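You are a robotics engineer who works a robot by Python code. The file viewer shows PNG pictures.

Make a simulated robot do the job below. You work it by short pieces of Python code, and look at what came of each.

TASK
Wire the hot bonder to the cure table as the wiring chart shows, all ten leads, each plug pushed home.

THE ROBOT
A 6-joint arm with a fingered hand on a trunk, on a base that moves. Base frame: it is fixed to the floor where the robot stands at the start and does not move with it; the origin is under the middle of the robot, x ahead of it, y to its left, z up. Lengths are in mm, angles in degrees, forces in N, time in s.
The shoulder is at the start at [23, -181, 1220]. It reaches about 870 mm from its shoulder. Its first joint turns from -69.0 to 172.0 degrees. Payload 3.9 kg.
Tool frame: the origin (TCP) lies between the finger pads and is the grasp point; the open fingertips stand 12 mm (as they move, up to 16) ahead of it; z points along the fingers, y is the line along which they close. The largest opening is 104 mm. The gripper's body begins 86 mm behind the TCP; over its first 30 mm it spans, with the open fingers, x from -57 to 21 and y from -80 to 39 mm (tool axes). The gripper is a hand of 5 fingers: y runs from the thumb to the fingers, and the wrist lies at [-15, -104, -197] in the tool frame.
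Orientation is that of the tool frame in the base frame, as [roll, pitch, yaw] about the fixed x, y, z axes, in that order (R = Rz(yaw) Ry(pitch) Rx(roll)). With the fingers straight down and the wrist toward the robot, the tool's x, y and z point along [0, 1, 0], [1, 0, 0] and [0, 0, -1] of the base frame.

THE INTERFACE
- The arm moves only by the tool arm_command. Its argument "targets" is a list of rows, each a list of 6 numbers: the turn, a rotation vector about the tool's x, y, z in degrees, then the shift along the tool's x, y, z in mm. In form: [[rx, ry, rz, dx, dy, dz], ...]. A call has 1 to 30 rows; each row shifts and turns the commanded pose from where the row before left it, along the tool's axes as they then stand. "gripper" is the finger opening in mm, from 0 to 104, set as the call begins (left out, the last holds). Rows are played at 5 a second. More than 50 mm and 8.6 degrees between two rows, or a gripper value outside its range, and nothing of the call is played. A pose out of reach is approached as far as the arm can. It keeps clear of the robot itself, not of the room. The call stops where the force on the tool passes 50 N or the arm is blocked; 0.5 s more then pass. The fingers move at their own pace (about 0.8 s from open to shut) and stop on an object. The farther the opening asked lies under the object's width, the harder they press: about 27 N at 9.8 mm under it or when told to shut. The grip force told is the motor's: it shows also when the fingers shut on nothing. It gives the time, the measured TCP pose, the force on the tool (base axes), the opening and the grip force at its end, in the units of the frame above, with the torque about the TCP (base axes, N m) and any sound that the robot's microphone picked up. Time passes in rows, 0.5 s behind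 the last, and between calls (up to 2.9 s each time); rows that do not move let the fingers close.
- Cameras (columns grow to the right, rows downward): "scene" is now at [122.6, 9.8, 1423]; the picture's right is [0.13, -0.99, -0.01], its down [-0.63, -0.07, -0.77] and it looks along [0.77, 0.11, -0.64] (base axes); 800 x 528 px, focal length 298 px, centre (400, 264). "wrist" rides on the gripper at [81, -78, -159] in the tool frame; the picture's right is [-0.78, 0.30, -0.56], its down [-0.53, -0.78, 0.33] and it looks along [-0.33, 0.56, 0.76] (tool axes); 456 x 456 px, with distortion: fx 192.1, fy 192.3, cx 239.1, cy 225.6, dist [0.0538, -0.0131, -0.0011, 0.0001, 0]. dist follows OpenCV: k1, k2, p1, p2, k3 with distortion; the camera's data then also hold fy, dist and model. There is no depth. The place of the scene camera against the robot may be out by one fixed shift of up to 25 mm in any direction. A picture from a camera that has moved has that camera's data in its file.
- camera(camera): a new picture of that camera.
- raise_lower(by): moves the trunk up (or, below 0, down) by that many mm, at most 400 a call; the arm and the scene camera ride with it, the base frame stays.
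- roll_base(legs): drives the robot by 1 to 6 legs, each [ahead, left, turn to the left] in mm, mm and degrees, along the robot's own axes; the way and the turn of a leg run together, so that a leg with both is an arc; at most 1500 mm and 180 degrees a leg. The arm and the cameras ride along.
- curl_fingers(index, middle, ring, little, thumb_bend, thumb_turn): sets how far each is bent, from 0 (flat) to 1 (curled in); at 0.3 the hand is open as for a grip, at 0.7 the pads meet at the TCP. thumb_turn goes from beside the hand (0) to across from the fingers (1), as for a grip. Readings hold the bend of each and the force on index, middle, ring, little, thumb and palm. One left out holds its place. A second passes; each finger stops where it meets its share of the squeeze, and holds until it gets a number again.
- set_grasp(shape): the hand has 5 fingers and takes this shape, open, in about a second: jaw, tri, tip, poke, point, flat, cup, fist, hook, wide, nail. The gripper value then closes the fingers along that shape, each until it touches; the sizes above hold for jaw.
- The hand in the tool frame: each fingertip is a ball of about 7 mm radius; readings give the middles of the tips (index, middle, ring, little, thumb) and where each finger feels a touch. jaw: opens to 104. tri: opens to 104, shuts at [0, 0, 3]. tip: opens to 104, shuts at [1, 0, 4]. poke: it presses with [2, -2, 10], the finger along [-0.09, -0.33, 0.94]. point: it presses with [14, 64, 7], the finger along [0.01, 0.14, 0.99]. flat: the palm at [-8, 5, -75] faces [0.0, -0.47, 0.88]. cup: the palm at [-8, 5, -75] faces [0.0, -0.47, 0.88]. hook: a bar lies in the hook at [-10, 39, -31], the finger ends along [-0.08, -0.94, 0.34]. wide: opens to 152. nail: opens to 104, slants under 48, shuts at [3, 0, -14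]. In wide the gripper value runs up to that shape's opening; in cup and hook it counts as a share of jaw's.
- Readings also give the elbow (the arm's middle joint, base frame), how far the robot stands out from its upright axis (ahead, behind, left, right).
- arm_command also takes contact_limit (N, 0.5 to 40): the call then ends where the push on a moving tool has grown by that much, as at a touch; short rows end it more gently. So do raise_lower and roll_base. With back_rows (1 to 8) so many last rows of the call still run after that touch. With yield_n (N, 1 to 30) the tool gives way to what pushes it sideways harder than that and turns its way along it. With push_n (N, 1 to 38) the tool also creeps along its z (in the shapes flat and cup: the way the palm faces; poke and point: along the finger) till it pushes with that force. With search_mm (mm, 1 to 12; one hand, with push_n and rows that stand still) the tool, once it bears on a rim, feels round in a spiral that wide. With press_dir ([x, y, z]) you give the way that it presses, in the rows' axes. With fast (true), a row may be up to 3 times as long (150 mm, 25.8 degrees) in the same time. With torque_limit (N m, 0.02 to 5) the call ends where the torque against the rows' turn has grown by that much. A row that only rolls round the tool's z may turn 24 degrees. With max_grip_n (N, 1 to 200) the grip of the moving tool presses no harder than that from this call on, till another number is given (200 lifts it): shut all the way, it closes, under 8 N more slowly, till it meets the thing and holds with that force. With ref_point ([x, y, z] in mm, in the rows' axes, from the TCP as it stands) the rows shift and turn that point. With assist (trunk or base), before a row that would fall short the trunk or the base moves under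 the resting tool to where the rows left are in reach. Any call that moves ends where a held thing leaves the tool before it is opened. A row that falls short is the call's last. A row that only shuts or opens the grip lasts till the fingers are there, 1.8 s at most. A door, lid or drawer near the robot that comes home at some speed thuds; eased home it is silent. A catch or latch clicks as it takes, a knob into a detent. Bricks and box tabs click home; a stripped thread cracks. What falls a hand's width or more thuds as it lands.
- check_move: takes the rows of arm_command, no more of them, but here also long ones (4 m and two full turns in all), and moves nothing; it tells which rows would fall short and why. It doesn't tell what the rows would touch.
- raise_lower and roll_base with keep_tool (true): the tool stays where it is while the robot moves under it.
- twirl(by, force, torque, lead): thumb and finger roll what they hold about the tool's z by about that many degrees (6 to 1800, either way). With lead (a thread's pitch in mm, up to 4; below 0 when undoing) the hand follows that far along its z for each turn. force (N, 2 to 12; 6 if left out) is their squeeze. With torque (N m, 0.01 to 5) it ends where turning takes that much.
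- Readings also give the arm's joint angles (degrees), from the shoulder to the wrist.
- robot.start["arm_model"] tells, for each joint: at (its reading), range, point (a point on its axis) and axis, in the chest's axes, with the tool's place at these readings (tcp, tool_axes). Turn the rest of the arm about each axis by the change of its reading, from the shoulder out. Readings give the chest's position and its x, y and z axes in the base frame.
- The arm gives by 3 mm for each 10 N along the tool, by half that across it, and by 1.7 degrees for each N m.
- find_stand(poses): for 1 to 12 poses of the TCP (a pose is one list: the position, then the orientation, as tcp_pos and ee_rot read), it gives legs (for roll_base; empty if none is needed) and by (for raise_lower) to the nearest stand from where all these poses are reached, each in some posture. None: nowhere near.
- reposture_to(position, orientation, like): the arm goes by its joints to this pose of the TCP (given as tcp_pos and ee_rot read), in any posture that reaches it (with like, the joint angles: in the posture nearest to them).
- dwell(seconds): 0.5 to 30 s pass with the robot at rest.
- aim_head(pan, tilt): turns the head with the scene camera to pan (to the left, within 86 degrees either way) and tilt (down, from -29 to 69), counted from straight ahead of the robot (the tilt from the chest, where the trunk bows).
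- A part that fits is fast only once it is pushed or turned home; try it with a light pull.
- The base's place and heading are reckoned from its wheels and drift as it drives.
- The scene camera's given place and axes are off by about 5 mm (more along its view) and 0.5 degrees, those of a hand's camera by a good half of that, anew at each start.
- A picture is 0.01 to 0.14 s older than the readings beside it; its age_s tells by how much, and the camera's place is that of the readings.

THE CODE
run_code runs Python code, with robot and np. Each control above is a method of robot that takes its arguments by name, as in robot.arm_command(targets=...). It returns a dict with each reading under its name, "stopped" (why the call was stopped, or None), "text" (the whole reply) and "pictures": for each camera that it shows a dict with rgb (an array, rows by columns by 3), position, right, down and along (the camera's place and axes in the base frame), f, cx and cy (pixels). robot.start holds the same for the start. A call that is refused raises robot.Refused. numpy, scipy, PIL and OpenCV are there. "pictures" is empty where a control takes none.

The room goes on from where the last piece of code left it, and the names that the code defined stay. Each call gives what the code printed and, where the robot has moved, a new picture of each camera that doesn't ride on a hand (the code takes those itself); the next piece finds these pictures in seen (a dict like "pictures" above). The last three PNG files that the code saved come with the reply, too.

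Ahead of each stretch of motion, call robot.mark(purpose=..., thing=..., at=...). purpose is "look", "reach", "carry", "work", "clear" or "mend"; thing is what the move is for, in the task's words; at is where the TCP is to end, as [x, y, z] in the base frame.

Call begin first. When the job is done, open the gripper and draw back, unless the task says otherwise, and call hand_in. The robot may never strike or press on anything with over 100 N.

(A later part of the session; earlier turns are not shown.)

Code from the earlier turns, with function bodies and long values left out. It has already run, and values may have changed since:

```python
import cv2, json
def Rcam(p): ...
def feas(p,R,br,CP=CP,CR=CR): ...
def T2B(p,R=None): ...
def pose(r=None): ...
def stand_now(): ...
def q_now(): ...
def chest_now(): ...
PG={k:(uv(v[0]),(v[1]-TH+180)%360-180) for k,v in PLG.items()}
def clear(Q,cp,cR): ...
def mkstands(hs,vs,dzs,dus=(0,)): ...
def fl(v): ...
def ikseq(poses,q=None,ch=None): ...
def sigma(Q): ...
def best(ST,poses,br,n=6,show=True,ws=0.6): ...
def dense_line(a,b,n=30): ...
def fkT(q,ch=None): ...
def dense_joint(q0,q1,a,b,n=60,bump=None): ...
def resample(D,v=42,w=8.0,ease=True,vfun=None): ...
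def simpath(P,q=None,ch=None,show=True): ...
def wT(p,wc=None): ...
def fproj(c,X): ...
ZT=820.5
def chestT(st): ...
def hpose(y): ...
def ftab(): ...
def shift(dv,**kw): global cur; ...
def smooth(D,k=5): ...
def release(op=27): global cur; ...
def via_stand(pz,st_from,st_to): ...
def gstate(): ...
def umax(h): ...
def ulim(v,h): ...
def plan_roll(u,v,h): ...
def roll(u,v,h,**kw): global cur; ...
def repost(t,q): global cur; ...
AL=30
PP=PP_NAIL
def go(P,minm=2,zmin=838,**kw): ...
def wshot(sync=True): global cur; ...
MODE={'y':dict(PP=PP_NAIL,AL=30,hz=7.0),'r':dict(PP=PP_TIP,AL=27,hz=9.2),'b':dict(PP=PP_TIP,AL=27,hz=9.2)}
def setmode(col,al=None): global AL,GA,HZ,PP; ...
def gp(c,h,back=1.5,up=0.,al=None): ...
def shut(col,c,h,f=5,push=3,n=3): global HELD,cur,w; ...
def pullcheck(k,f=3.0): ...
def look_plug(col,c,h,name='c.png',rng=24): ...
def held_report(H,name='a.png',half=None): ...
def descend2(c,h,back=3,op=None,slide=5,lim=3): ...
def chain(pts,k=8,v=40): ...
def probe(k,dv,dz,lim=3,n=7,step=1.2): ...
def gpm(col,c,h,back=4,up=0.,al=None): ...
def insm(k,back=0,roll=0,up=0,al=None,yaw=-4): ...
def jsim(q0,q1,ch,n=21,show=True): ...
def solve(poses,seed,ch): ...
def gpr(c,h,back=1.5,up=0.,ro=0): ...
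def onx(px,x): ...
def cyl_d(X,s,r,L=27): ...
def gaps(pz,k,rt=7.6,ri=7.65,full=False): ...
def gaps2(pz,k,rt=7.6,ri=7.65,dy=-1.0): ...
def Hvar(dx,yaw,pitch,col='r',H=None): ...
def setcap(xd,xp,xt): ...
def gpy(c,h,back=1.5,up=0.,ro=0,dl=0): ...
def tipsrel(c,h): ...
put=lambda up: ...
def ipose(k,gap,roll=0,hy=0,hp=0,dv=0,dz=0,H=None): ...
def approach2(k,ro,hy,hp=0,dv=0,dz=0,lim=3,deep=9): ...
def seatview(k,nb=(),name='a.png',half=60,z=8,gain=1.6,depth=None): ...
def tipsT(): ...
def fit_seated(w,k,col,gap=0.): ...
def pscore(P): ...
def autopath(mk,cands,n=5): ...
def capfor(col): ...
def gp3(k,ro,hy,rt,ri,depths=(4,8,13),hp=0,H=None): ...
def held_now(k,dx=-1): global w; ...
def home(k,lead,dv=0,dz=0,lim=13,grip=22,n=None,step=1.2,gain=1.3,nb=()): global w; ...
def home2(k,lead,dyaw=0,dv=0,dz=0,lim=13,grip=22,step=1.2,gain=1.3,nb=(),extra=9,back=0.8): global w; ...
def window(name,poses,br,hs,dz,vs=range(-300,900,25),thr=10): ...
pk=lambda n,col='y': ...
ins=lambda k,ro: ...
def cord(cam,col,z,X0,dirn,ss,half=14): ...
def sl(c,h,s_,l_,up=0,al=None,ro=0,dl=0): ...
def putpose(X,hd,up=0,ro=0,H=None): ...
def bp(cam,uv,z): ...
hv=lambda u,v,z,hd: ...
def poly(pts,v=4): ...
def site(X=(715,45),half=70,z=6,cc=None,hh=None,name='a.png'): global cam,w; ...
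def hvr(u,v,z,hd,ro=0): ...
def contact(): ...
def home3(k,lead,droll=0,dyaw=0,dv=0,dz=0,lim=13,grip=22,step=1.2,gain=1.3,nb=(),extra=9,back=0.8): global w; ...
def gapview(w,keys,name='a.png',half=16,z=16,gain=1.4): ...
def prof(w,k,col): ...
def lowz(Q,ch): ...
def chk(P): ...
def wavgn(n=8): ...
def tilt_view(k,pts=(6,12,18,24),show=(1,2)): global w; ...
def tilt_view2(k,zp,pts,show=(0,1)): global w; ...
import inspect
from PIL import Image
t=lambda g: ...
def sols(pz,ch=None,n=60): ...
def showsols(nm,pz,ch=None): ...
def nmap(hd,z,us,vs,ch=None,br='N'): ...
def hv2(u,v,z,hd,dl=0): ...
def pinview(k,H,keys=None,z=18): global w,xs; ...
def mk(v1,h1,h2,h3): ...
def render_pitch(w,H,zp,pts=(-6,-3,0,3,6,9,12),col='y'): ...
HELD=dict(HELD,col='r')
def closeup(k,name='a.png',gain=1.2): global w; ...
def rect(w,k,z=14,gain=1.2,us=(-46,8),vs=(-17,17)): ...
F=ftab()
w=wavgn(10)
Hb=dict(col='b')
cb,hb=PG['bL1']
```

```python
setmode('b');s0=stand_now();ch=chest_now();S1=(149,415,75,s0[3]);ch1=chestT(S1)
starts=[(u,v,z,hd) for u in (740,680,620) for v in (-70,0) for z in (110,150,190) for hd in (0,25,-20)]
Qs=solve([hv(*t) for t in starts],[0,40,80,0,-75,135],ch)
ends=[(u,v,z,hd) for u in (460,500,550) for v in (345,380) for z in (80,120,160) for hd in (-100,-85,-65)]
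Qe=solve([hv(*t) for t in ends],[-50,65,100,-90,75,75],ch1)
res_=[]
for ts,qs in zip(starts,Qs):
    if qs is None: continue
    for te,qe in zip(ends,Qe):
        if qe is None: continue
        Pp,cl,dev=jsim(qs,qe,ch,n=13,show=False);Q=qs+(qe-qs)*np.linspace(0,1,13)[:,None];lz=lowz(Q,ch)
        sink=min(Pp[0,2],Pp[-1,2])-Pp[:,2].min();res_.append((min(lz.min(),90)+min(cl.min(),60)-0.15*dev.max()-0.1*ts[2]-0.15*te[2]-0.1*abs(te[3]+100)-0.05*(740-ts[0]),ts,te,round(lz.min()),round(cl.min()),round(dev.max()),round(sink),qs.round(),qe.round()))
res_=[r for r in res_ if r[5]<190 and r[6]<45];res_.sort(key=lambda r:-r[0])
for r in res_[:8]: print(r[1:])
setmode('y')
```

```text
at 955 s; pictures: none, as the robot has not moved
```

```python
setmode('b');print(sum(q is not None for q in Qs),sum(q is not None for q in Qe))
def flipsearch(starts,Qs,ends,Qe,ch,n=8):
    res_=[]
    for ts,qs in zip(starts,Qs):
        if qs is None: continue
        for te,qe in zip(ends,Qe):
            if qe is None: continue
            Pp,cl,dev=jsim(qs,qe,ch,n=13,show=False);Q=qs+(qe-qs)*np.linspace(0,1,13)[:,None];lz=lowz(Q,ch)
            sink=min(Pp[0,2],Pp[-1,2])-Pp[:,2].min();res_.append((min(lz.min(),80)+min(cl.min(),50)-0.15*dev.max()-2*max(0,dev.max()-180)-3*max(0,sink-40)-0.1*ts[2]-0.15*te[2]-0.1*abs(te[3]+100),ts,te,round(lz.min()),round(cl.min()),round(dev.max()),round(sink),qs,qe))
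    res_.sort(key=lambda r:-r[0])
    for r in res_[:n]: print(r[1:7],r[7].round(),r[8].round())
    return res_
RA=flipsearch(starts,Qs,ends,Qe,ch)
setmode('y')
```

```text
4 9
((740, 0, 110, 0), (550, 380, 80, -85), 57, 115, 230, 12) [-19.  53.  97.   9. -88. 148.] [-43.  73.  92. -81.  84.  69.]
((740, 0, 110, -20), (550, 380, 80, -85), 53, 109, 231, 16) [  -3.   44.   87.    3. -103.  151.] [-43.  73.  92. -81.  84.  69.]
((740, 0, 110, 0), (500, 380, 80, -85), 62, 116, 252, 8) [-19.  53.  97.   9. -88. 148.] [-43.  69. 100. -86.  83.  77.]
((680, 0, 110, -20), (550, 380, 80, -85), 55, 114, 249, 14) [ -18.   49.  102.   11. -107.  163.] [-43.  73.  92. -81.  84.  69.]
((740, 0, 110, -20), (500, 380, 80, -85), 58, 112, 261, 12) [  -3.   44.   87.    3. -103.  151.] [-43.  69. 100. -86.  83.  77.]
((740, -70, 110, -20), (550, 380, 80, -85), 57, 115, 262, 12) [-14.  56.  86.  17. -94. 158.] [-43.  73.  92. -81.  84.  69.]
((740, 0, 110, 0), (460, 380, 80, -85), 67, 116, 271, 4) [-19.  53.  97.   9. -88. 148.] [-42.  63. 106. -92.  86.  84.]
((680, 0, 110, -20), (500, 380, 80, -85), 62, 116, 274, 8) [ -18.   49.  102.   11. -107.  163.] [-43.  69. 100. -86.  83.  77.]
at 955 s; pictures: none, as the robot has not moved
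```

```python
setmode('b')
ends=[(u,v,z,hd) for u in (458,480) for v in (335,350) for z in (55,70) for hd in (-100,-92)]
Qe=[]
for t in ends:
    q,e=ikseq([hv(*t)],np.array([-50,65,100,-90,75,75.]),ch1);Qe.append(q[0]);print(t,q[0].round(),round(e[0],1),int(sigma(q[0])[0]))
setmode('y')
for t in [(770,-70,95,0),(750,-50,100,5),(740,-20,105,5),(740,0,110,0)]:
    q,e=ikseq([hv(*t)]);print(t,q[0].round(),round(e[0],1),int(sigma(q[0])[0]))
qs=ikseq([hv(750,-50,100,5)])[0][0];qe=Qe[ends.index((458,350,55,-92))]
Pp,cl,dev=jsim(qs,qe,ch);Q=qs+(qe-qs)*np.linspace(0,1,21)[:,None];print(lowz(Q,ch).round()[::2])
for f_ in (0.2,0.25,0.3,0.35):
    qm=qs+(qe-qs)*f_;Pp,cl,dev=jsim(qm,qe,ch,show=False);print(f_,qm.round(),int(sigma(qm)[0]),dev.max().round(),Pp[:,2].min().round(),Pp[0].round(),Pp[-1].round())
```

```text
(458, 335, 55, -100) [-62.  73. 103. -74.  59.  78.] 0.0 25
(458, 335, 55, -92) [-55.  68. 103. -85.  70.  79.] 0.0 36
(458, 335, 70, -100) [-70.  82. 105. -67.  50.  77.] 11.0 6
(458, 335, 70, -92) [-63.  78. 106. -76.  60.  78.] 0.0 15
(458, 350, 55, -100) [-56.  69. 102. -78.  65.  81.] 0.0 33
(458, 350, 55, -92) [-50.  64. 103. -87.  75.  81.] 0.0 41
(458, 350, 70, -100) [-68.  83. 105. -65.  51.  76.] 0.3 2
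(458, 350, 70, -92) [-55.  72. 106. -82.  68.  81.] 0.0 27
(480, 335, 55, -100) [-65.  77. 100. -68.  57.  72.] 0.0 15
(480, 335, 55, -92) [-57.  71. 100. -80.  68.  75.] 0.0 30
(480, 335, 70, -100) [-86. 101. 104. -43.  33.  62.] 14.3 32
(480, 335, 70, -92) [-73.  90. 104. -63.  50.  69.] 3.2 10
(480, 350, 55, -100) [-58.  72.  99. -74.  64.  77.] 0.0 27
(480, 350, 55, -92) [-51.  67. 100. -84.  74.  77.] 0.0 37
(480, 350, 70, -100) [-70.  86. 102. -60.  50.  72.] 9.3 4
(480, 350, 70, -92) [-58.  76. 103. -76.  65.  76.] 0.0 18
(770, -70, 95, 0) [-21.  58.  84.  12. -73. 149.] 0.0 51
(750, -50, 100, 5) [-32.  64.  93.  14. -71. 157.] 0.0 36
(740, -20, 105, 5) [-29.  61.  98.  11. -78. 155.] 0.0 39
(740, 0, 110, 0) [-20.  53.  97.   7. -87. 150.] 0.0 50
[[755, -50, 906], [779, 6, 915], [781, 69, 922], [760, 131, 925], [715, 185, 920], [654, 221, 909], [581, 237, 893], [506, 228, 876], [435, 196, 863], [376, 146, 856], [332, 83, 861]] 
 cl [134. 138. 140. 141. 137. 134. 124. 113. 102.  94.  91.] dev 229.0 zmin 856.0 tcp obst 36.0
[ 90.  99. 106. 107. 102.  91.  76.  61.  48.  41.  45.]
0.2 [-36.  64.  95.  -6. -42. 141.] 36 161.0 856.0 [781.  69. 922.] [332.  83. 861.]
0.25 [-37.  64.  96. -11. -35. 138.] 32 144.0 856.0 [773. 101. 924.] [332.  83. 861.]
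0.3 [-38.  64.  96. -17. -28. 134.] 25 128.0 856.0 [760. 131. 925.] [332.  83. 861.]
0.35 [-38.  64.  97. -22. -20. 130.] 17 112.0 856.0 [740. 160. 923.] [332.  83. 861.]
at 955 s; pictures: none, as the robot has not moved
```

```python
wA=wavgn(4);camA=wT(wA)
release(12);gstate()
setmode('b');a=pose()
t1=hv(765,-62,96,-2);q1=ikseq([t1])[0][0];qm=q1+(qe-q1)*0.17
D_=dense_line((a[0]+[-2,0,0],a[1]),(a[0]+[-5,0,13],a[1]),8)+dense_line((a[0]+[-5,0,13],a[1]),(a[0]+[-18,0,32],a[1]),8)[1:]+dense_line((a[0]+[-18,0,32],a[1]),t1,12)[1:]
tm=fkT(qm);D_+=dense_joint(q1,qm,t1,tm,20)[1:]
P=resample(smooth(D_,6),v=40);Q,inf=simpath(P);print(chk(P));Pp,cl,dev=jsim(Q[-1],qe,ch)
robot.mark(purpose='reach',thing='first plug of the last blue lead',at=fl(T2B(gp(cb,hb,9)[0])))
ok=go(P,gripper=12);gstate()
wB=wavgn(4);camB=wT(wB)
Image.fromarray(np.hstack([cv2.resize(x['rgb'],(912,912),interpolation=cv2.INTER_LANCZOS4) for x in (wA,wB)])).save('a.png');print(q_now().round())
```

```text
t 956.3 z 852.0 w 12.6 grip 0.0 [0.1, 0.0, 0.0, 0.0, 0.1, 0.0] tips [3.6, 13.8, -13.8] [3.5, -14.0, -14.9] touch None F [ 1.5 -0.4 -0.4] None
{'n': 8, 'err': np.float64(0.0), 'margin': [42.0, 70.0, 56.0, 153.0, 38.0, 27.0], 'clear': 72, 'sigma': 54, 'step': 18, 'zmin': 872, 'qend': [-24.0, 58.0, 88.0, -4.0, -52.0, 136.0]}
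(True, 'every row is in reach\nfingertips at the last pose, as now bent (base frame): [[800.0, 191.0, 946.0], [766.0, 184.0, 966.0], [751.0, 173.0, 964.0], [741.0, 164.0')
[[819, 19, 930], [818, 71, 939], [798, 125, 940], [760, 174, 933], [707, 211, 920], [643, 234, 903], [573, 237, 884], [501, 222, 867], [434, 188, 856], [377, 140, 853], [332, 83, 861]] 
 cl [116. 121. 127. 132. 130. 128. 119. 107.  97.  92.  91.] dev 190.0 zmin 853.0 tcp obst 33.0
{'n': 8, 'err': np.float64(0.0), 'margin': [42.0, 70.0, 56.0, 153.0, 38.0, 27.0], 'clear': 72, 'sigma': 54, 'step': 18, 'zmin': 872, 'qend': [-24.0, 58.0, 88.0, -4.0, -52.0, 136.0]}
t 958.4 z 931.9 w 12.5 grip 0.0 [0.0, 0.1, 0.0, 0.0, 0.0, 0.0] tips [3.6, 13.8, -13.8] [3.5, -14.0, -14.9] touch None F [-0.1  0.2 -0.9] None
[-25.  59.  89.  -4. -53. 137.]
at 958 s; pictures: scene, a.png
```

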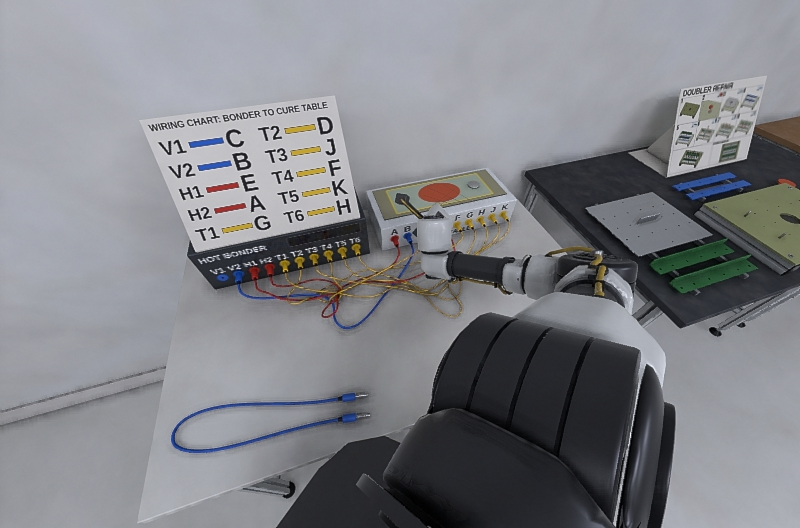

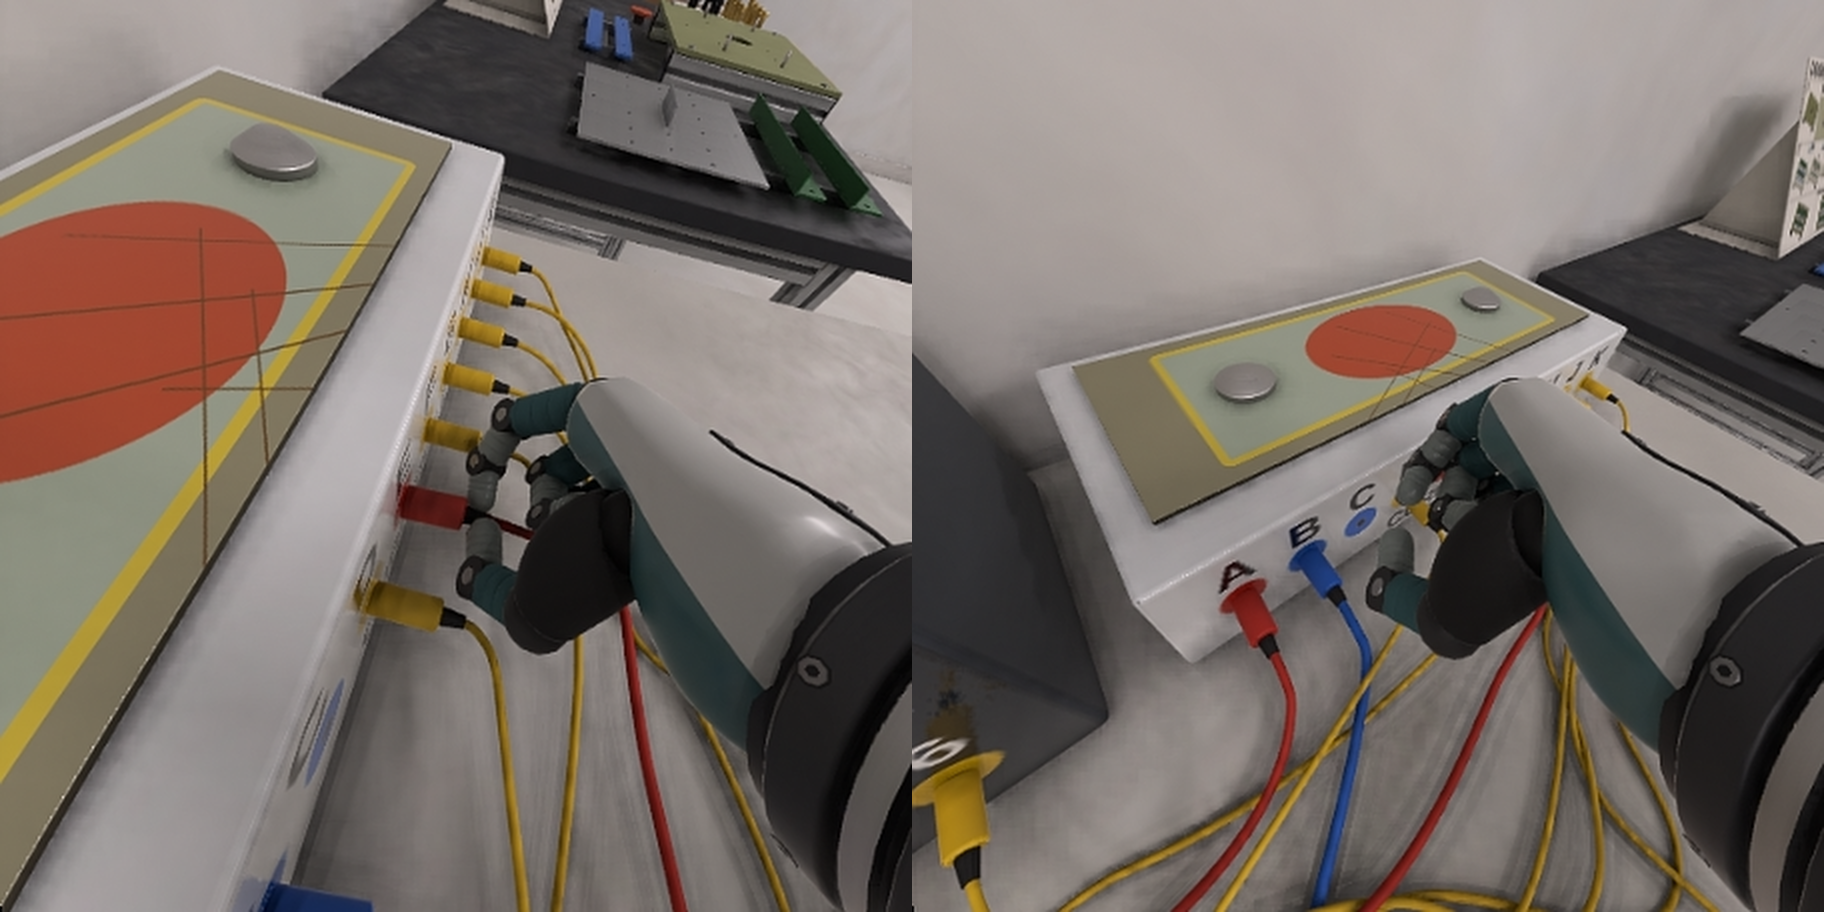

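```python
def rayT(cam,px):
    n=cv2.undistortPoints(np.array([[px]],float),np.array([[cam['f'],0,cam['cx']],[0,cam.get('fy',cam['f']),cam['cy']],[0,0,1]]),np.array(cam.get('dist',[0]*5),float))[0,0]
    d=Rcam(cam)@np.r_[n,1];return d/np.linalg.norm(d)
polyB=np.array([(492,622),(457,677),(405,765),(308,910)])/2
for px in [(482,640),(494,670),(502,720),(510,790),(517,850),(523,905)]:
    d=rayT(camA,np.array(px)/2);zs=np.arange(ZT,ZT+55,0.5);X=camA['position']+np.outer((zs-camA['position'][2])/d[2],d);m=fproj(camB,X)
    # distance to the (extended) line of the cord in the second picture
    A_,B_=polyB[0],polyB[1] if px[1]<800 else polyB[2];t_=(B_-A_)/np.linalg.norm(B_-A_);e=np.abs((m-A_)@[-t_[1],t_[0]]);i=e.argmin();print(px,(X[i]-[0,0,ZT]).round(1),e[i].round(2),e[0].round(1),e[-1].round(1),m[i].round()*2)
Pp,cl,dev=jsim(q_now(),qe,chest_now())
repost(fkT(qe),qe);print(q_now().round(),pose()[0].round(),ftab().round(1))
```

```text
(482, 640) [806.9 -37.2  24. ] 0.04 4.6 6.6 [532. 560.]
(494, 670) [802.6 -25.9  37.5] 0.0 7.9 4.1 [528. 564.]
(502, 720) [798.  -11.1  41. ] 0.04 9.3 3.4 [518. 580.]
(510, 790) [792.9   6.5  42. ] 0.0 10.1 3.4 [504. 604.]
(517, 850) [789.1  19.4  43. ] 0.05 10.4 3.2 [492. 622.]
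(523, 905) [785.9  30.2  42.5] 0.03 10.7 3.4 [482. 638.]
[[813, 21, 936], [811, 74, 943], [791, 127, 943], [753, 176, 936], [700, 213, 923], [636, 235, 905], [566, 238, 886], [496, 222, 869], [430, 188, 858], [373, 140, 854], [329, 83, 861]] 
 cl [124. 128. 133. 136. 133. 131. 121. 109.  99.  93.  92.] dev 190.0 zmin 854.0 tcp obst 34.0
{'t': 962.4, 'stopped': None, 'tcp_pos': [303.5, 150.3, 863.1], 'ee_rot': [179.8, -26.1, -116.7], 'wrist_force': [-0.1, 1.0, -0.1], 'width': 12.5, 'gripper_force': 0.1, 'joint angles': [-51.7, 65.6, 0.0, 103.8, -86.6, 73.1, 81.4]}
[-52.  66. 104. -87.  73.  81.] [327.  81. 863.] [ 0.1  1.  -0.1]
at 962 s; pictures: scene
```

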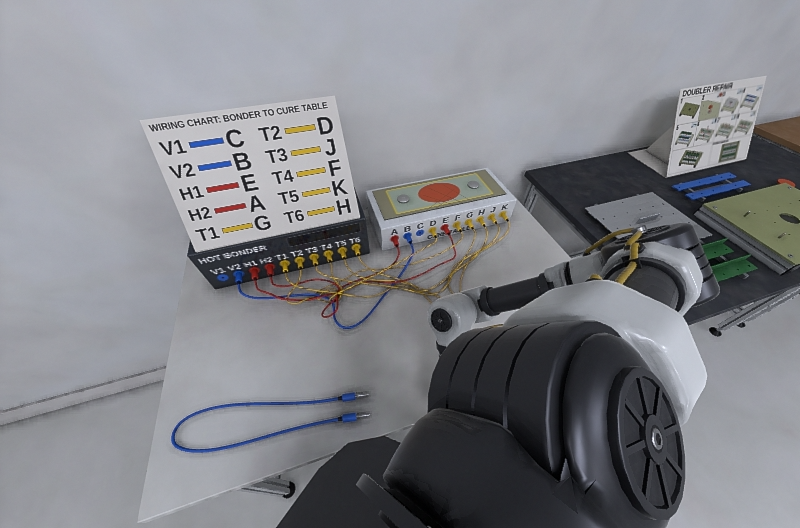

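```python
print(plan_roll(147,415,75))
ok=roll(147,415,75);print((pose()[0]+pose()[1]@PP).round(),q_now().round())
w=wshot();Image.fromarray(w['rgb']).resize((912,912),Image.LANCZOS).save('a.png')
try: c,h=look_plug('b',*PG['bL1'])
except Exception as e: print(e)
```

```text
([[24.881, 42.622, 18.907], [57.31, -11.633, 18.907]], np.float64(2.8049990888622123))
legs [[24.881, 42.622, 18.907], [57.31, -11.633, 18.907]] excess 2.8 clear 95
stand [149. 418.  76. 119.]
[456. 359. 876.] [-52.  65. 104. -87.  73.  81.]
plug [453.2 321.8 828.1] -99.2 res 0.22 frac 1.0 moved [-0.2  2.9]
at 965 s; pictures: scene, a.png, c.png
```

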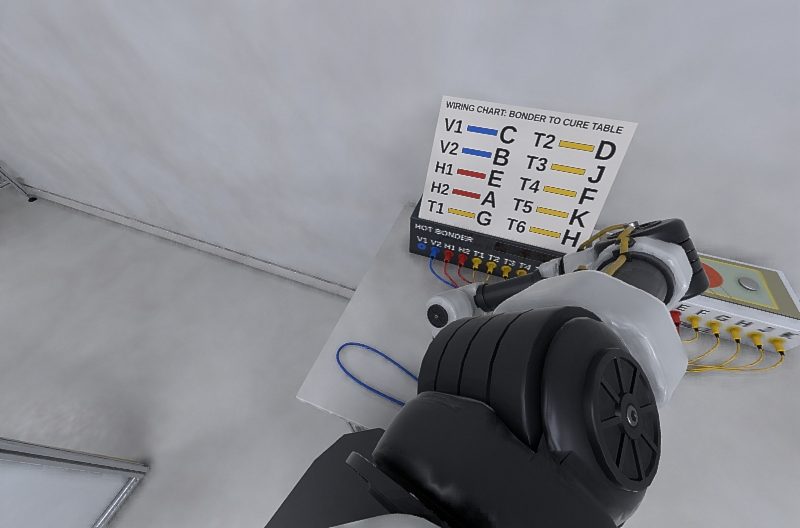

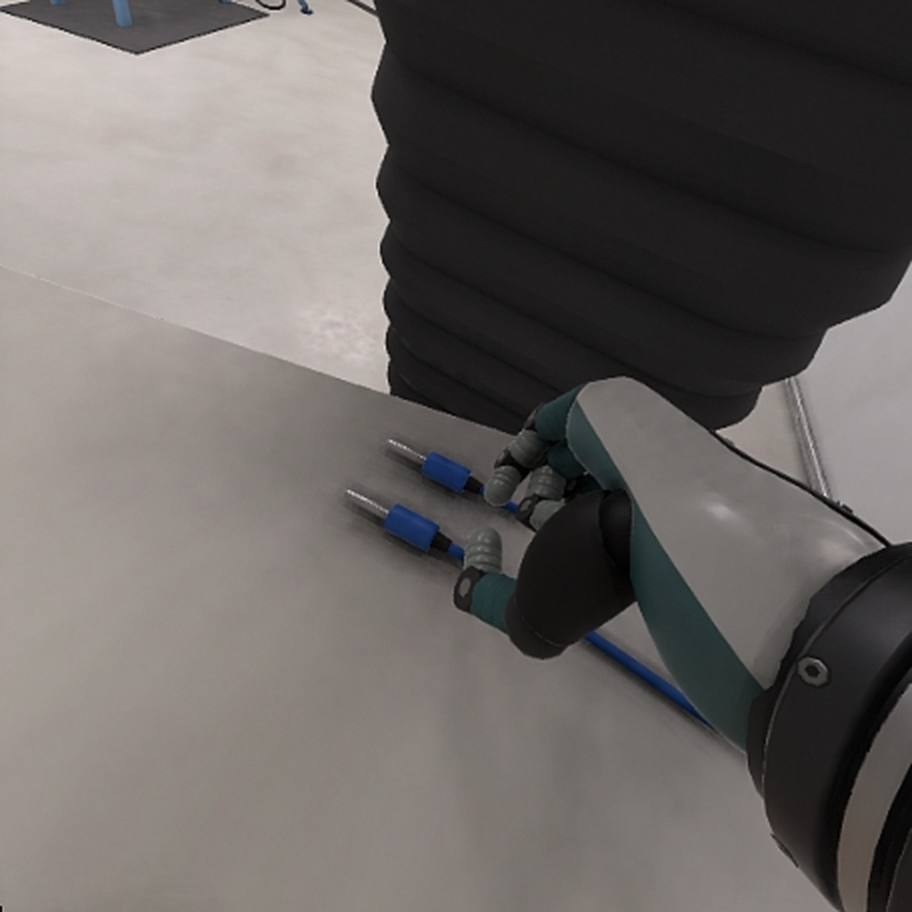

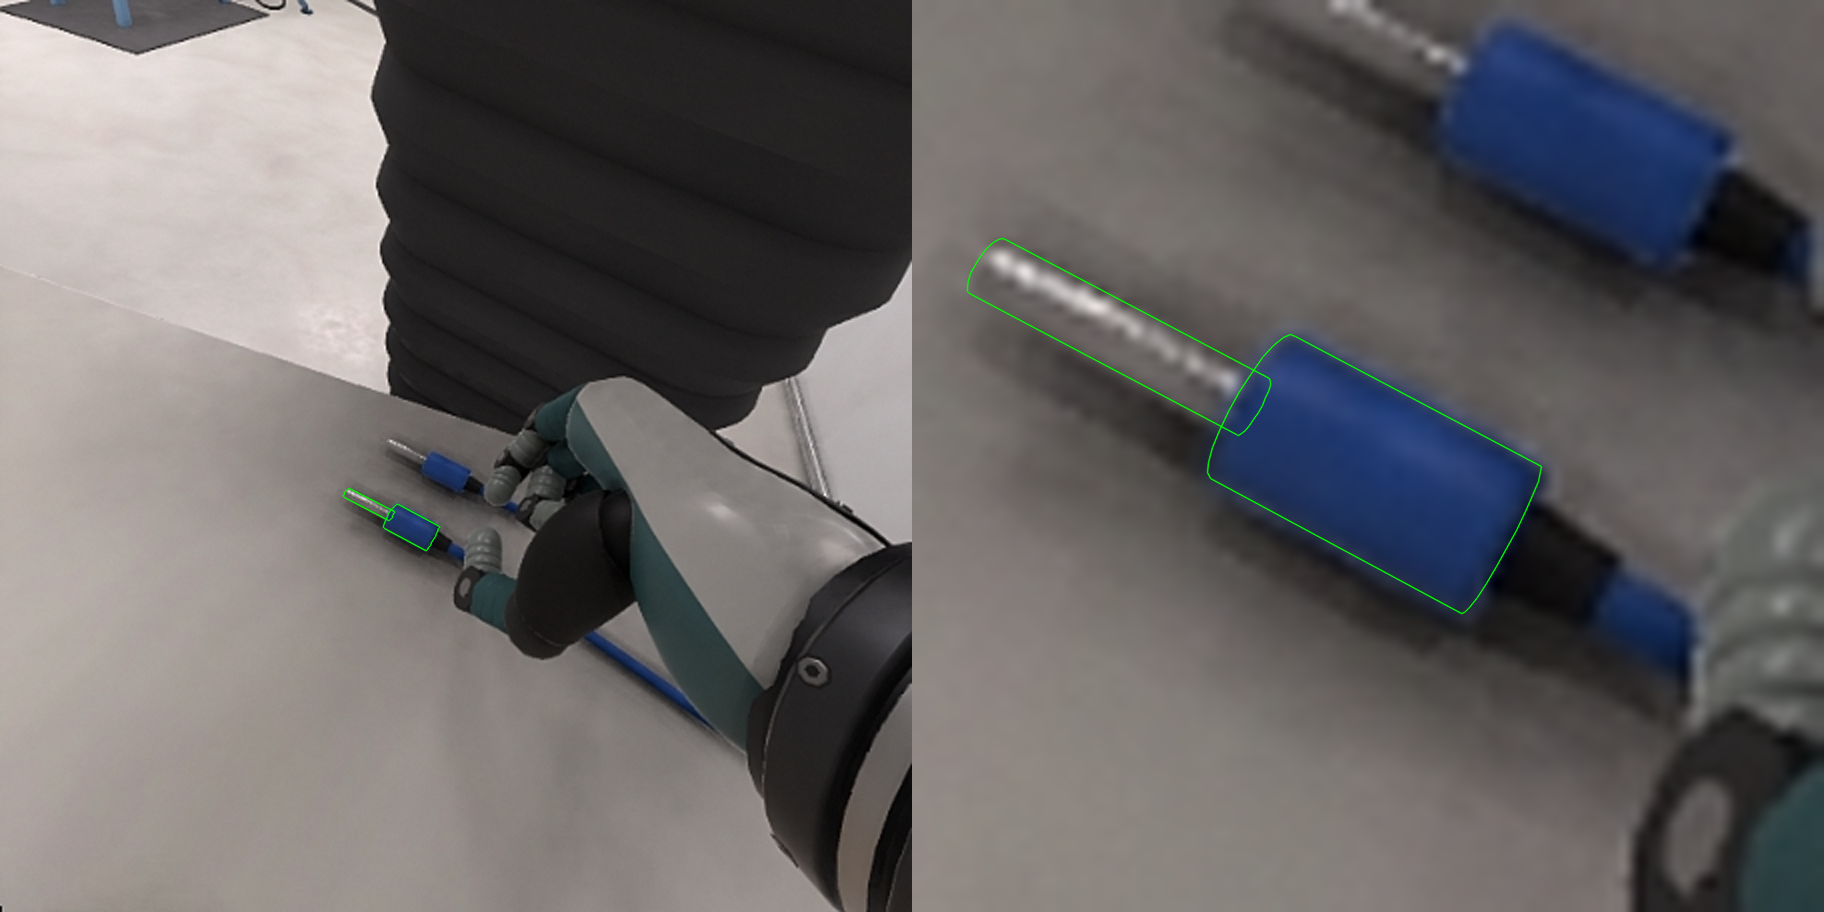

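```python
print(MODE['b'],PP,AL)
descend2(c,h,back=10,op=21)
c,h=look_plug('b',c,h,rng=4);tipsrel(c,h)
```

```text
{'PP': array([  2.5,   0. , -14.7]), 'AL': 26, 'hz': 7.0} [  2.5   0.  -14.7] 26
STOP stopped in row 10: the force on the tool changed by as much as was asked; the commanded pose now lies on the row's line, as far along as the tool got
down: err (array([ 1.9, -1.3,  0.3]), array([ 0.2,  0.1, -0. ])) tips z [826.8 828.6] [[-2.4, 21.4, -8.1], None, None, None, [-1.5, -21.1, -7.5]] [0.1 0.1 1.8]
plug [454.3 321.1 828.1] -99.7 res 0.31 frac 1.0 moved [ 1.1 -0.7]
tips z [7.  8.7] l [-18.9  17. ] s [-9.7 -8.9]
at 969 s; pictures: scene, c.png
```

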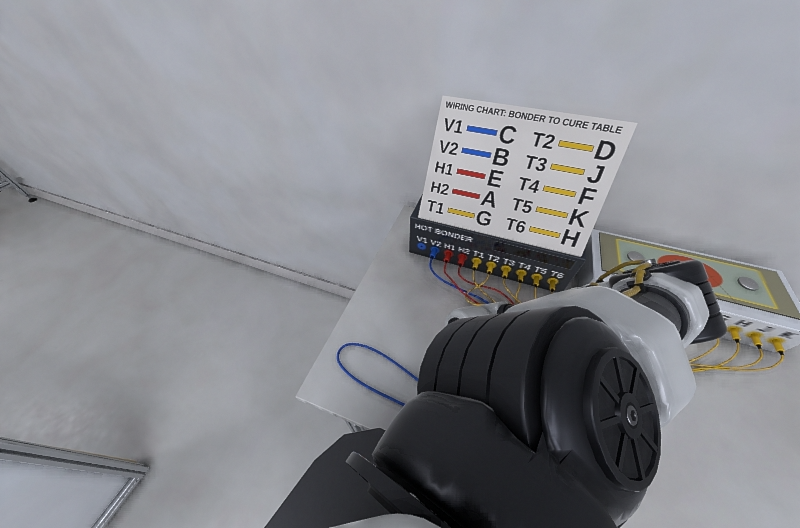

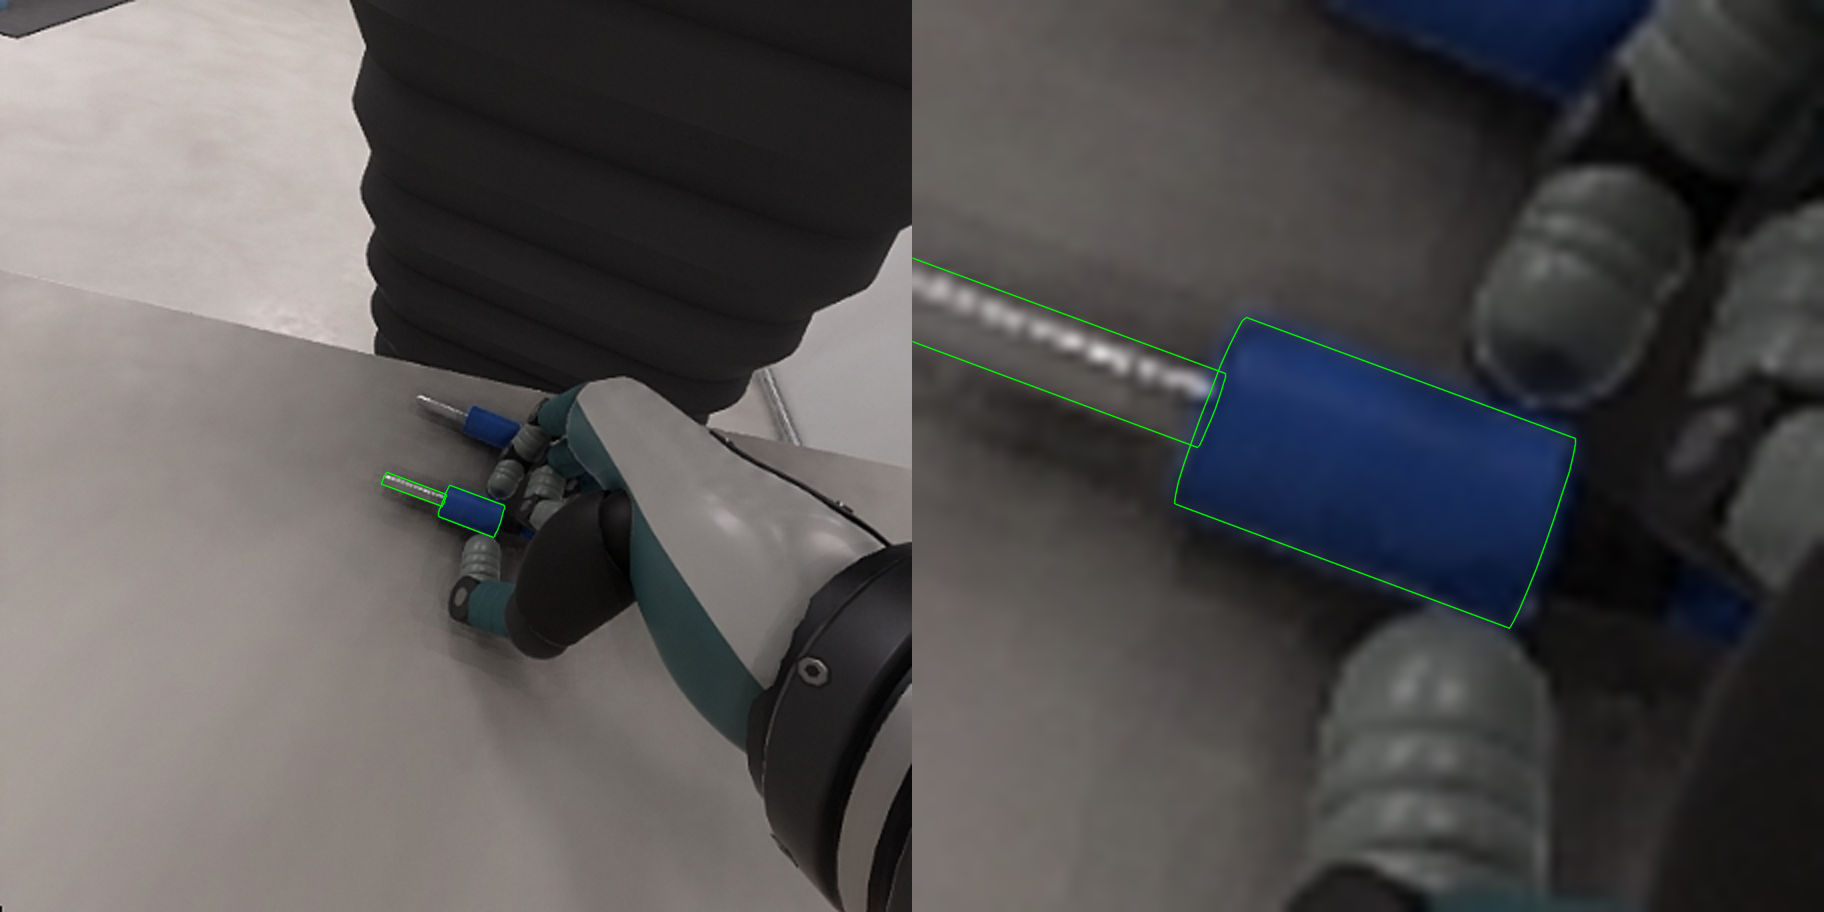

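```python
shut('b',c,h)
def pmap(hd,z,us,vs,ch=None):
    cp,cR=ch or chest_now();rows=[]
    for u in us:
        r=''
        for v in vs:
            p,R=hv(u,v,z,hd);m,q=feas(p,R,'P',cp[None],cR[None]);sg=sigma(q)[0];cl=clear(q,cp[None],cR[None])[0]
            r+=(f'{int(min(m[0],sg-20)):4d}' if m[0]>0 and cl>3 and q[0][3]<0 else '   .')
        rows.append(f'{u:4d} '+r)
    return rows
vs=list(range(520,220,-40));us=list(range(720,420,-40))
for hds in [(-80,-60,-45),(-30,-15,0)]:
    M=[pmap(hd,45,us,vs) for hd in hds];print(hds);print('   '.join('     '+''.join(f'{v:4d}' for v in vs) for _ in hds))
    for r in zip(*M): print('   '.join(r))
```

```text
t 970.4 z 813.0 w 11.9 grip 5.0 [4.8, 0.0, 0.0, 0.0, 6.3, 0.0] tips [3.5, 11.6, -13.8] [2.8, -13.3, -15.4] touch [[3.3, 8.0, -13.6], None, None, None, [2.1, -11.5, -12.3]] F [ 0.8 -0.3  2.7] None
expected [ 5.3 -0.7 15.1 -0.4  0.2]
held [ 5.3  0.5 15.1  1.1  0.2] 0.25 | pitch free [ 5.3  0.5 15.1  1.1  0.2] 0.25 | contacts mid [-3.3  1.8 12.8]
(-80, -60, -45)
      520 480 440 400 360 320 280 240         520 480 440 400 360 320 280 240         520 480 440 400 360 320 280 240
 720    .   .   .   .   .   .   .   .    720    .   .   0   5  11  18  17   9    720    .   .   1   6  13  22  12  -4
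 680    .   .   3   8  14  21  13   5    680    .   .   0   6  13  22   9   .    680    .   .   .   6  14  21   4   .
 640    .   0   5  11  19  16   1   .    640    .   .   0   7  16  18   0   .    640    .   .   .   5  14  20   1   .
 600    .   1   7  15  24  10   .   .    600    .   .   0   7  17  18  -2   .    600    .   .   .   4  13  20   6   .
 560    .   2   9  17  24   8   .   .    560    .   .   .   7  16  18   3   .    560    .   .   .   1  10  20   8   .
 520    .   3  10  18  23  10   .   .    520    .   .   .   5  15  18   6   .    520    .   .   .   .   6  16  11   0
 480    .   2   9  17  23  11   .   .    480    .   .   .   3  11  19   9   .    480    .   .   .   .   2  11  13   3
 440    .   1   8  15  23  13   2   .    440    .   .   .   .   7  16  11   2    440    .   .   .   .   .   5  14   6
(-30, -15, 0)
      520 480 440 400 360 320 280 240         520 480 440 400 360 320 280 240         520 480 440 400 360 320 280 240
 720    .   .   2   9  17  20   4   .    720    .   1   6  13  22  15   .   .    720    .   6  12  19  22   7   .   .
 680    .   .   0   7  16  19   0   .    680    .   .   2  10  19  15   .   .    680    .   1   7  15  21   9   .   .
 640    .   .   .   4  14  19   4   .    640    .   .   .   6  15  16   3   .    640    .   .   2   9  18  11   0   .
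 600    .   .   .   1  10  19   7   .    600    .   .   .   1   9  17   6   .    600    .   .   .   3  11  13   4   .
 560    .   .   .   .   6  16  10   .    560    .   .   .   .   3  12   9   0    560    .   .   .   .   4  11   6   .
 520    .   .   .   .   0   9  12   3    520    .   .   .   .   .   5  11   3    520    .   .   .   .   .   2   4   0
 480    .   .   .   .   .   3  11   5    480    .   .   .   .   .   .   6   4    480    .   .   .   .   .   .   .   .
 440    .   .   .   .   .   .   4   7    440    .   .   .   .   .   .   .   1    440    .   .   .   .   .   .   .   .
at 970 s; pictures: scene, b.png
```

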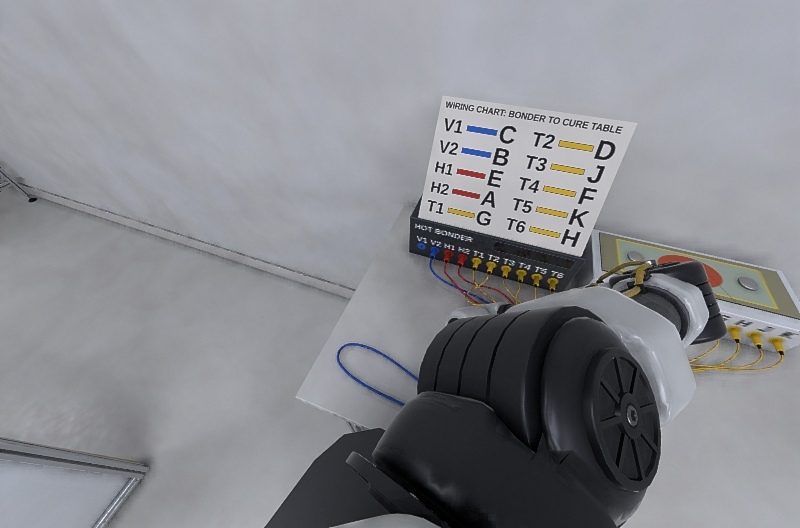

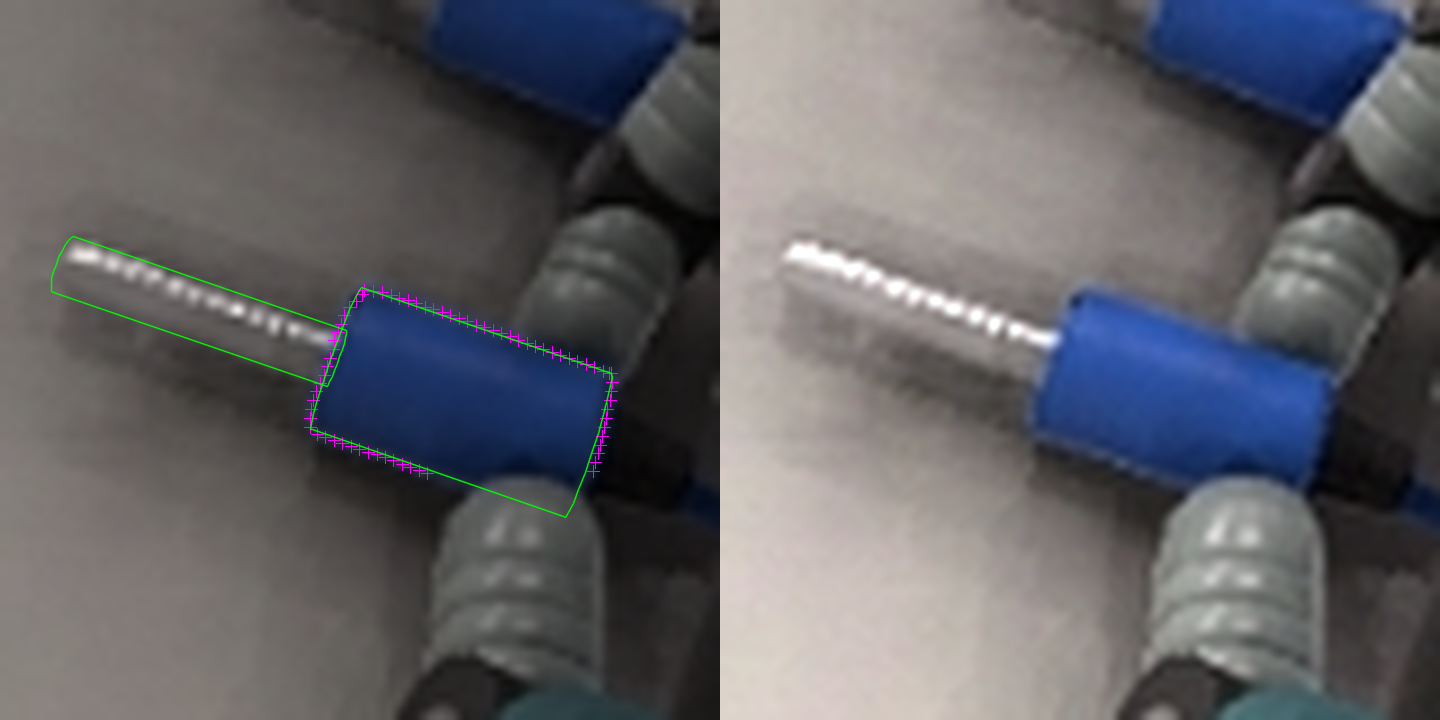

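```python
Hb['c'],Hb['a']=hpose([5.3,1.0,14.6,1,3])
B2=best(mkstands([84,87,90,93],range(440,620,20),[120]),[ipose('V1',20,-4,0,3,H=Hb),ipose('V1',-31,-4,0,3,H=Hb),hv(700,570,62,0)],'P-',n=10)
print([round(umax(x)) for x in (75,80,85,90,95)])
a=pose();s0=stand_now()
for S2 in [(140,520,88),(150,505,90),(130,540,87)]:
    t=via_stand(hv(690,568,64,0),s0,S2);X=t[0]+t[1]@PP;print(S2,round(ulim(*S2[1:])),X.round(),plan_roll(*S2))
```

```text
[136.0, 520.0, 87.0, 120.0] m [23, 23, 24] cl [70, 30, 99] sg [54, 53, 38] [[-26, 67, 71, -136, 92, -8], [-18, 65, 58, -141, 89, -18], [-42, 76, 93, -127, 89, 18]]
[147.0, 500.0, 90.0, 120.0] m [23, 26, 22] cl [70, 30, 99] sg [52, 52, 36] [[-29, 68, 72, -133, 92, -4], [-22, 67, 60, -137, 89, -14], [-44, 76, 94, -124, 89, 21]]
[126.0, 540.0, 84.0, 120.0] m [22, 19, 25] cl [70, 30, 99] sg [56, 55, 40] [[-23, 66, 70, -140, 93, -11], [-14, 64, 57, -145, 89, -22], [-41, 75, 93, -129, 90, 15]]
[147.0, 500.0, 87.0, 120.0] m [18, 20, 19] cl [70, 30, 99] sg [57, 56, 46] [[-21, 64, 72, -140, 97, -8], [-14, 63, 60, -144, 93, -18], [-35, 70, 94, -132, 96, 15]]
[161.0, 480.0, 90.0, 120.0] m [18, 22, 18] cl [70, 30, 99] sg [56, 54, 46] [[-24, 65, 73, -137, 97, -4], [-18, 65, 61, -140, 93, -14], [-36, 71, 95, -130, 97, 19]]
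[161.0, 480.0, 93.0, 120.0] m [24, 26, 21] cl [70, 30, 99] sg [50, 50, 35] [[-32, 69, 73, -129, 91, 0], [-26, 68, 61, -132, 89, -11], [-45, 76, 95, -122, 89, 24]]
[177.0, 460.0, 93.0, 120.0] m [18, 22, 18] cl [70, 30, 99] sg [54, 53, 45] [[-26, 66, 74, -133, 97, 0], [-22, 66, 63, -136, 93, -10], [-37, 70, 96, -128, 97, 22]]
[136.0, 520.0, 84.0, 120.0] m [18, 15, 19] cl [70, 30, 99] sg [59, 57, 48] [[-18, 63, 71, -144, 97, -12], [-10, 62, 58, -149, 92, -22], [-34, 70, 93, -134, 96, 12]]
[117.0, 560.0, 84.0, 120.0] m [26, 22, 17] cl [70, 30, 99] sg [53, 53, 29] [[-27, 68, 69, -136, 89, -10], [-18, 66, 56, -142, 86, -22], [-49, 81, 92, -124, 82, 18]]
[126.0, 540.0, 87.0, 120.0] m [27, 26, 15] cl [70, 30, 99] sg [50, 51, 26] [[-31, 69, 70, -132, 88, -7], [-22, 67, 57, -138, 85, -18], [-51, 82, 93, -121, 80, 21]]
[149, 159, 171, 184, 198]
(140, 520, 88) 136 [697. 350. 884.] (None, None)
(150, 505, 90) 144 [688. 348. 884.] (None, None)
(130, 540, 87) 126 [704. 338. 884.] (None, None)
at 970 s; pictures: none, as the robot has not moved
```

```python
S2=(134,520,87);print(plan_roll(*S2));t=via_stand(hv(685,572,64,0),s0,S2);print((t[0]+t[1]@PP).round())
a=pose()
def mk(v1,h1,v2,h2):
    return [(a[0]+[0,0,5],a[1]),(a[0]+[0,0,12],a[1])]+chain([(a[0]+[0,0,12],a[1]),hv(470,334,30,-90),hv(520,v1,42,h1),hv(600,v2,60,h2),t],v=34)
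P=autopath(mk,[(v1,h1,v2,h2) for v1 in (335,345) for h1 in (-65,-55) for v2 in (335,350) for h2 in (-35,-25)]);print(chk(P))
robot.mark(purpose='carry',thing='blue lead plug to socket V1',at=fl(T2B(ipose('V1',20,-4,0,3,H=Hb)[0])))
ok=go(P,zmin=825,gripper=0,max_grip_n=16);gstate();HELD,w=held_report(HELD)
Image.fromarray(w['rgb']).resize((912,912),Image.LANCZOS).save('b.png')
```

```text
([[98.288, 30.034, 11.114]], np.float64(-1.5857922339125423))
[700. 363. 884.]
(335, -65, 335, -35) 15 [12.0, 71.0, 43.0, 38.0, 20.0, 96.0] sg 37 cl 49 err 0.0 step 7
(335, -65, 350, -35) 15 [12.0, 71.0, 44.0, 38.0, 16.0, 96.0] sg 37 cl 49 err 0.0 step 7
(335, -55, 335, -35) 15 [12.0, 71.0, 42.0, 38.0, 18.0, 96.0] sg 37 cl 49 err 0.0 step 7
(335, -55, 350, -35) 15 [12.0, 71.0, 42.0, 38.0, 16.0, 96.0] sg 37 cl 49 err 0.0 step 7
(345, -65, 335, -35) 15 [12.0, 71.0, 43.0, 38.0, 19.0, 96.0] sg 37 cl 49 err 0.0 step 7
(True, 'every row is in reach\nfingertips at the last pose, as now bent (base frame): [[605.0, 500.0, 883.0], [575.0, 514.0, 916.0], [557.0, 517.0, 914.0], [544.0, 516.0')
{'n': 15, 'err': np.float64(0.0), 'margin': [12.0, 71.0, 43.0, 38.0, 20.0, 96.0], 'clear': 49, 'sigma': 37, 'step': 7, 'zmin': 819, 'qend': [-43.0, 76.0, 96.0, -126.0, 90.0, 20.0]}
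t 974.7 z 868.4 w 9.7 grip 7.3 [6.4, 0.0, 0.0, 0.0, 6.5, 0.1] tips [3.2, 12.5, -11.9] [2.8, -13.3, -15.4] touch [[3.3, 6.8, -14.9], None, None, None, [1.8, -8.5, -13.9]] F [ 0.2  0.4 -0.4] None
held [ 4.7  0.5 15.1 -1.6  0.2] 0.11 | pitch free [ 4.9  0.5 15.1 -0.8  2.1] 0.12 | contacts mid [-4.   0.8 14.1]
at 975 s; pictures: scene, a.png, b.png
```

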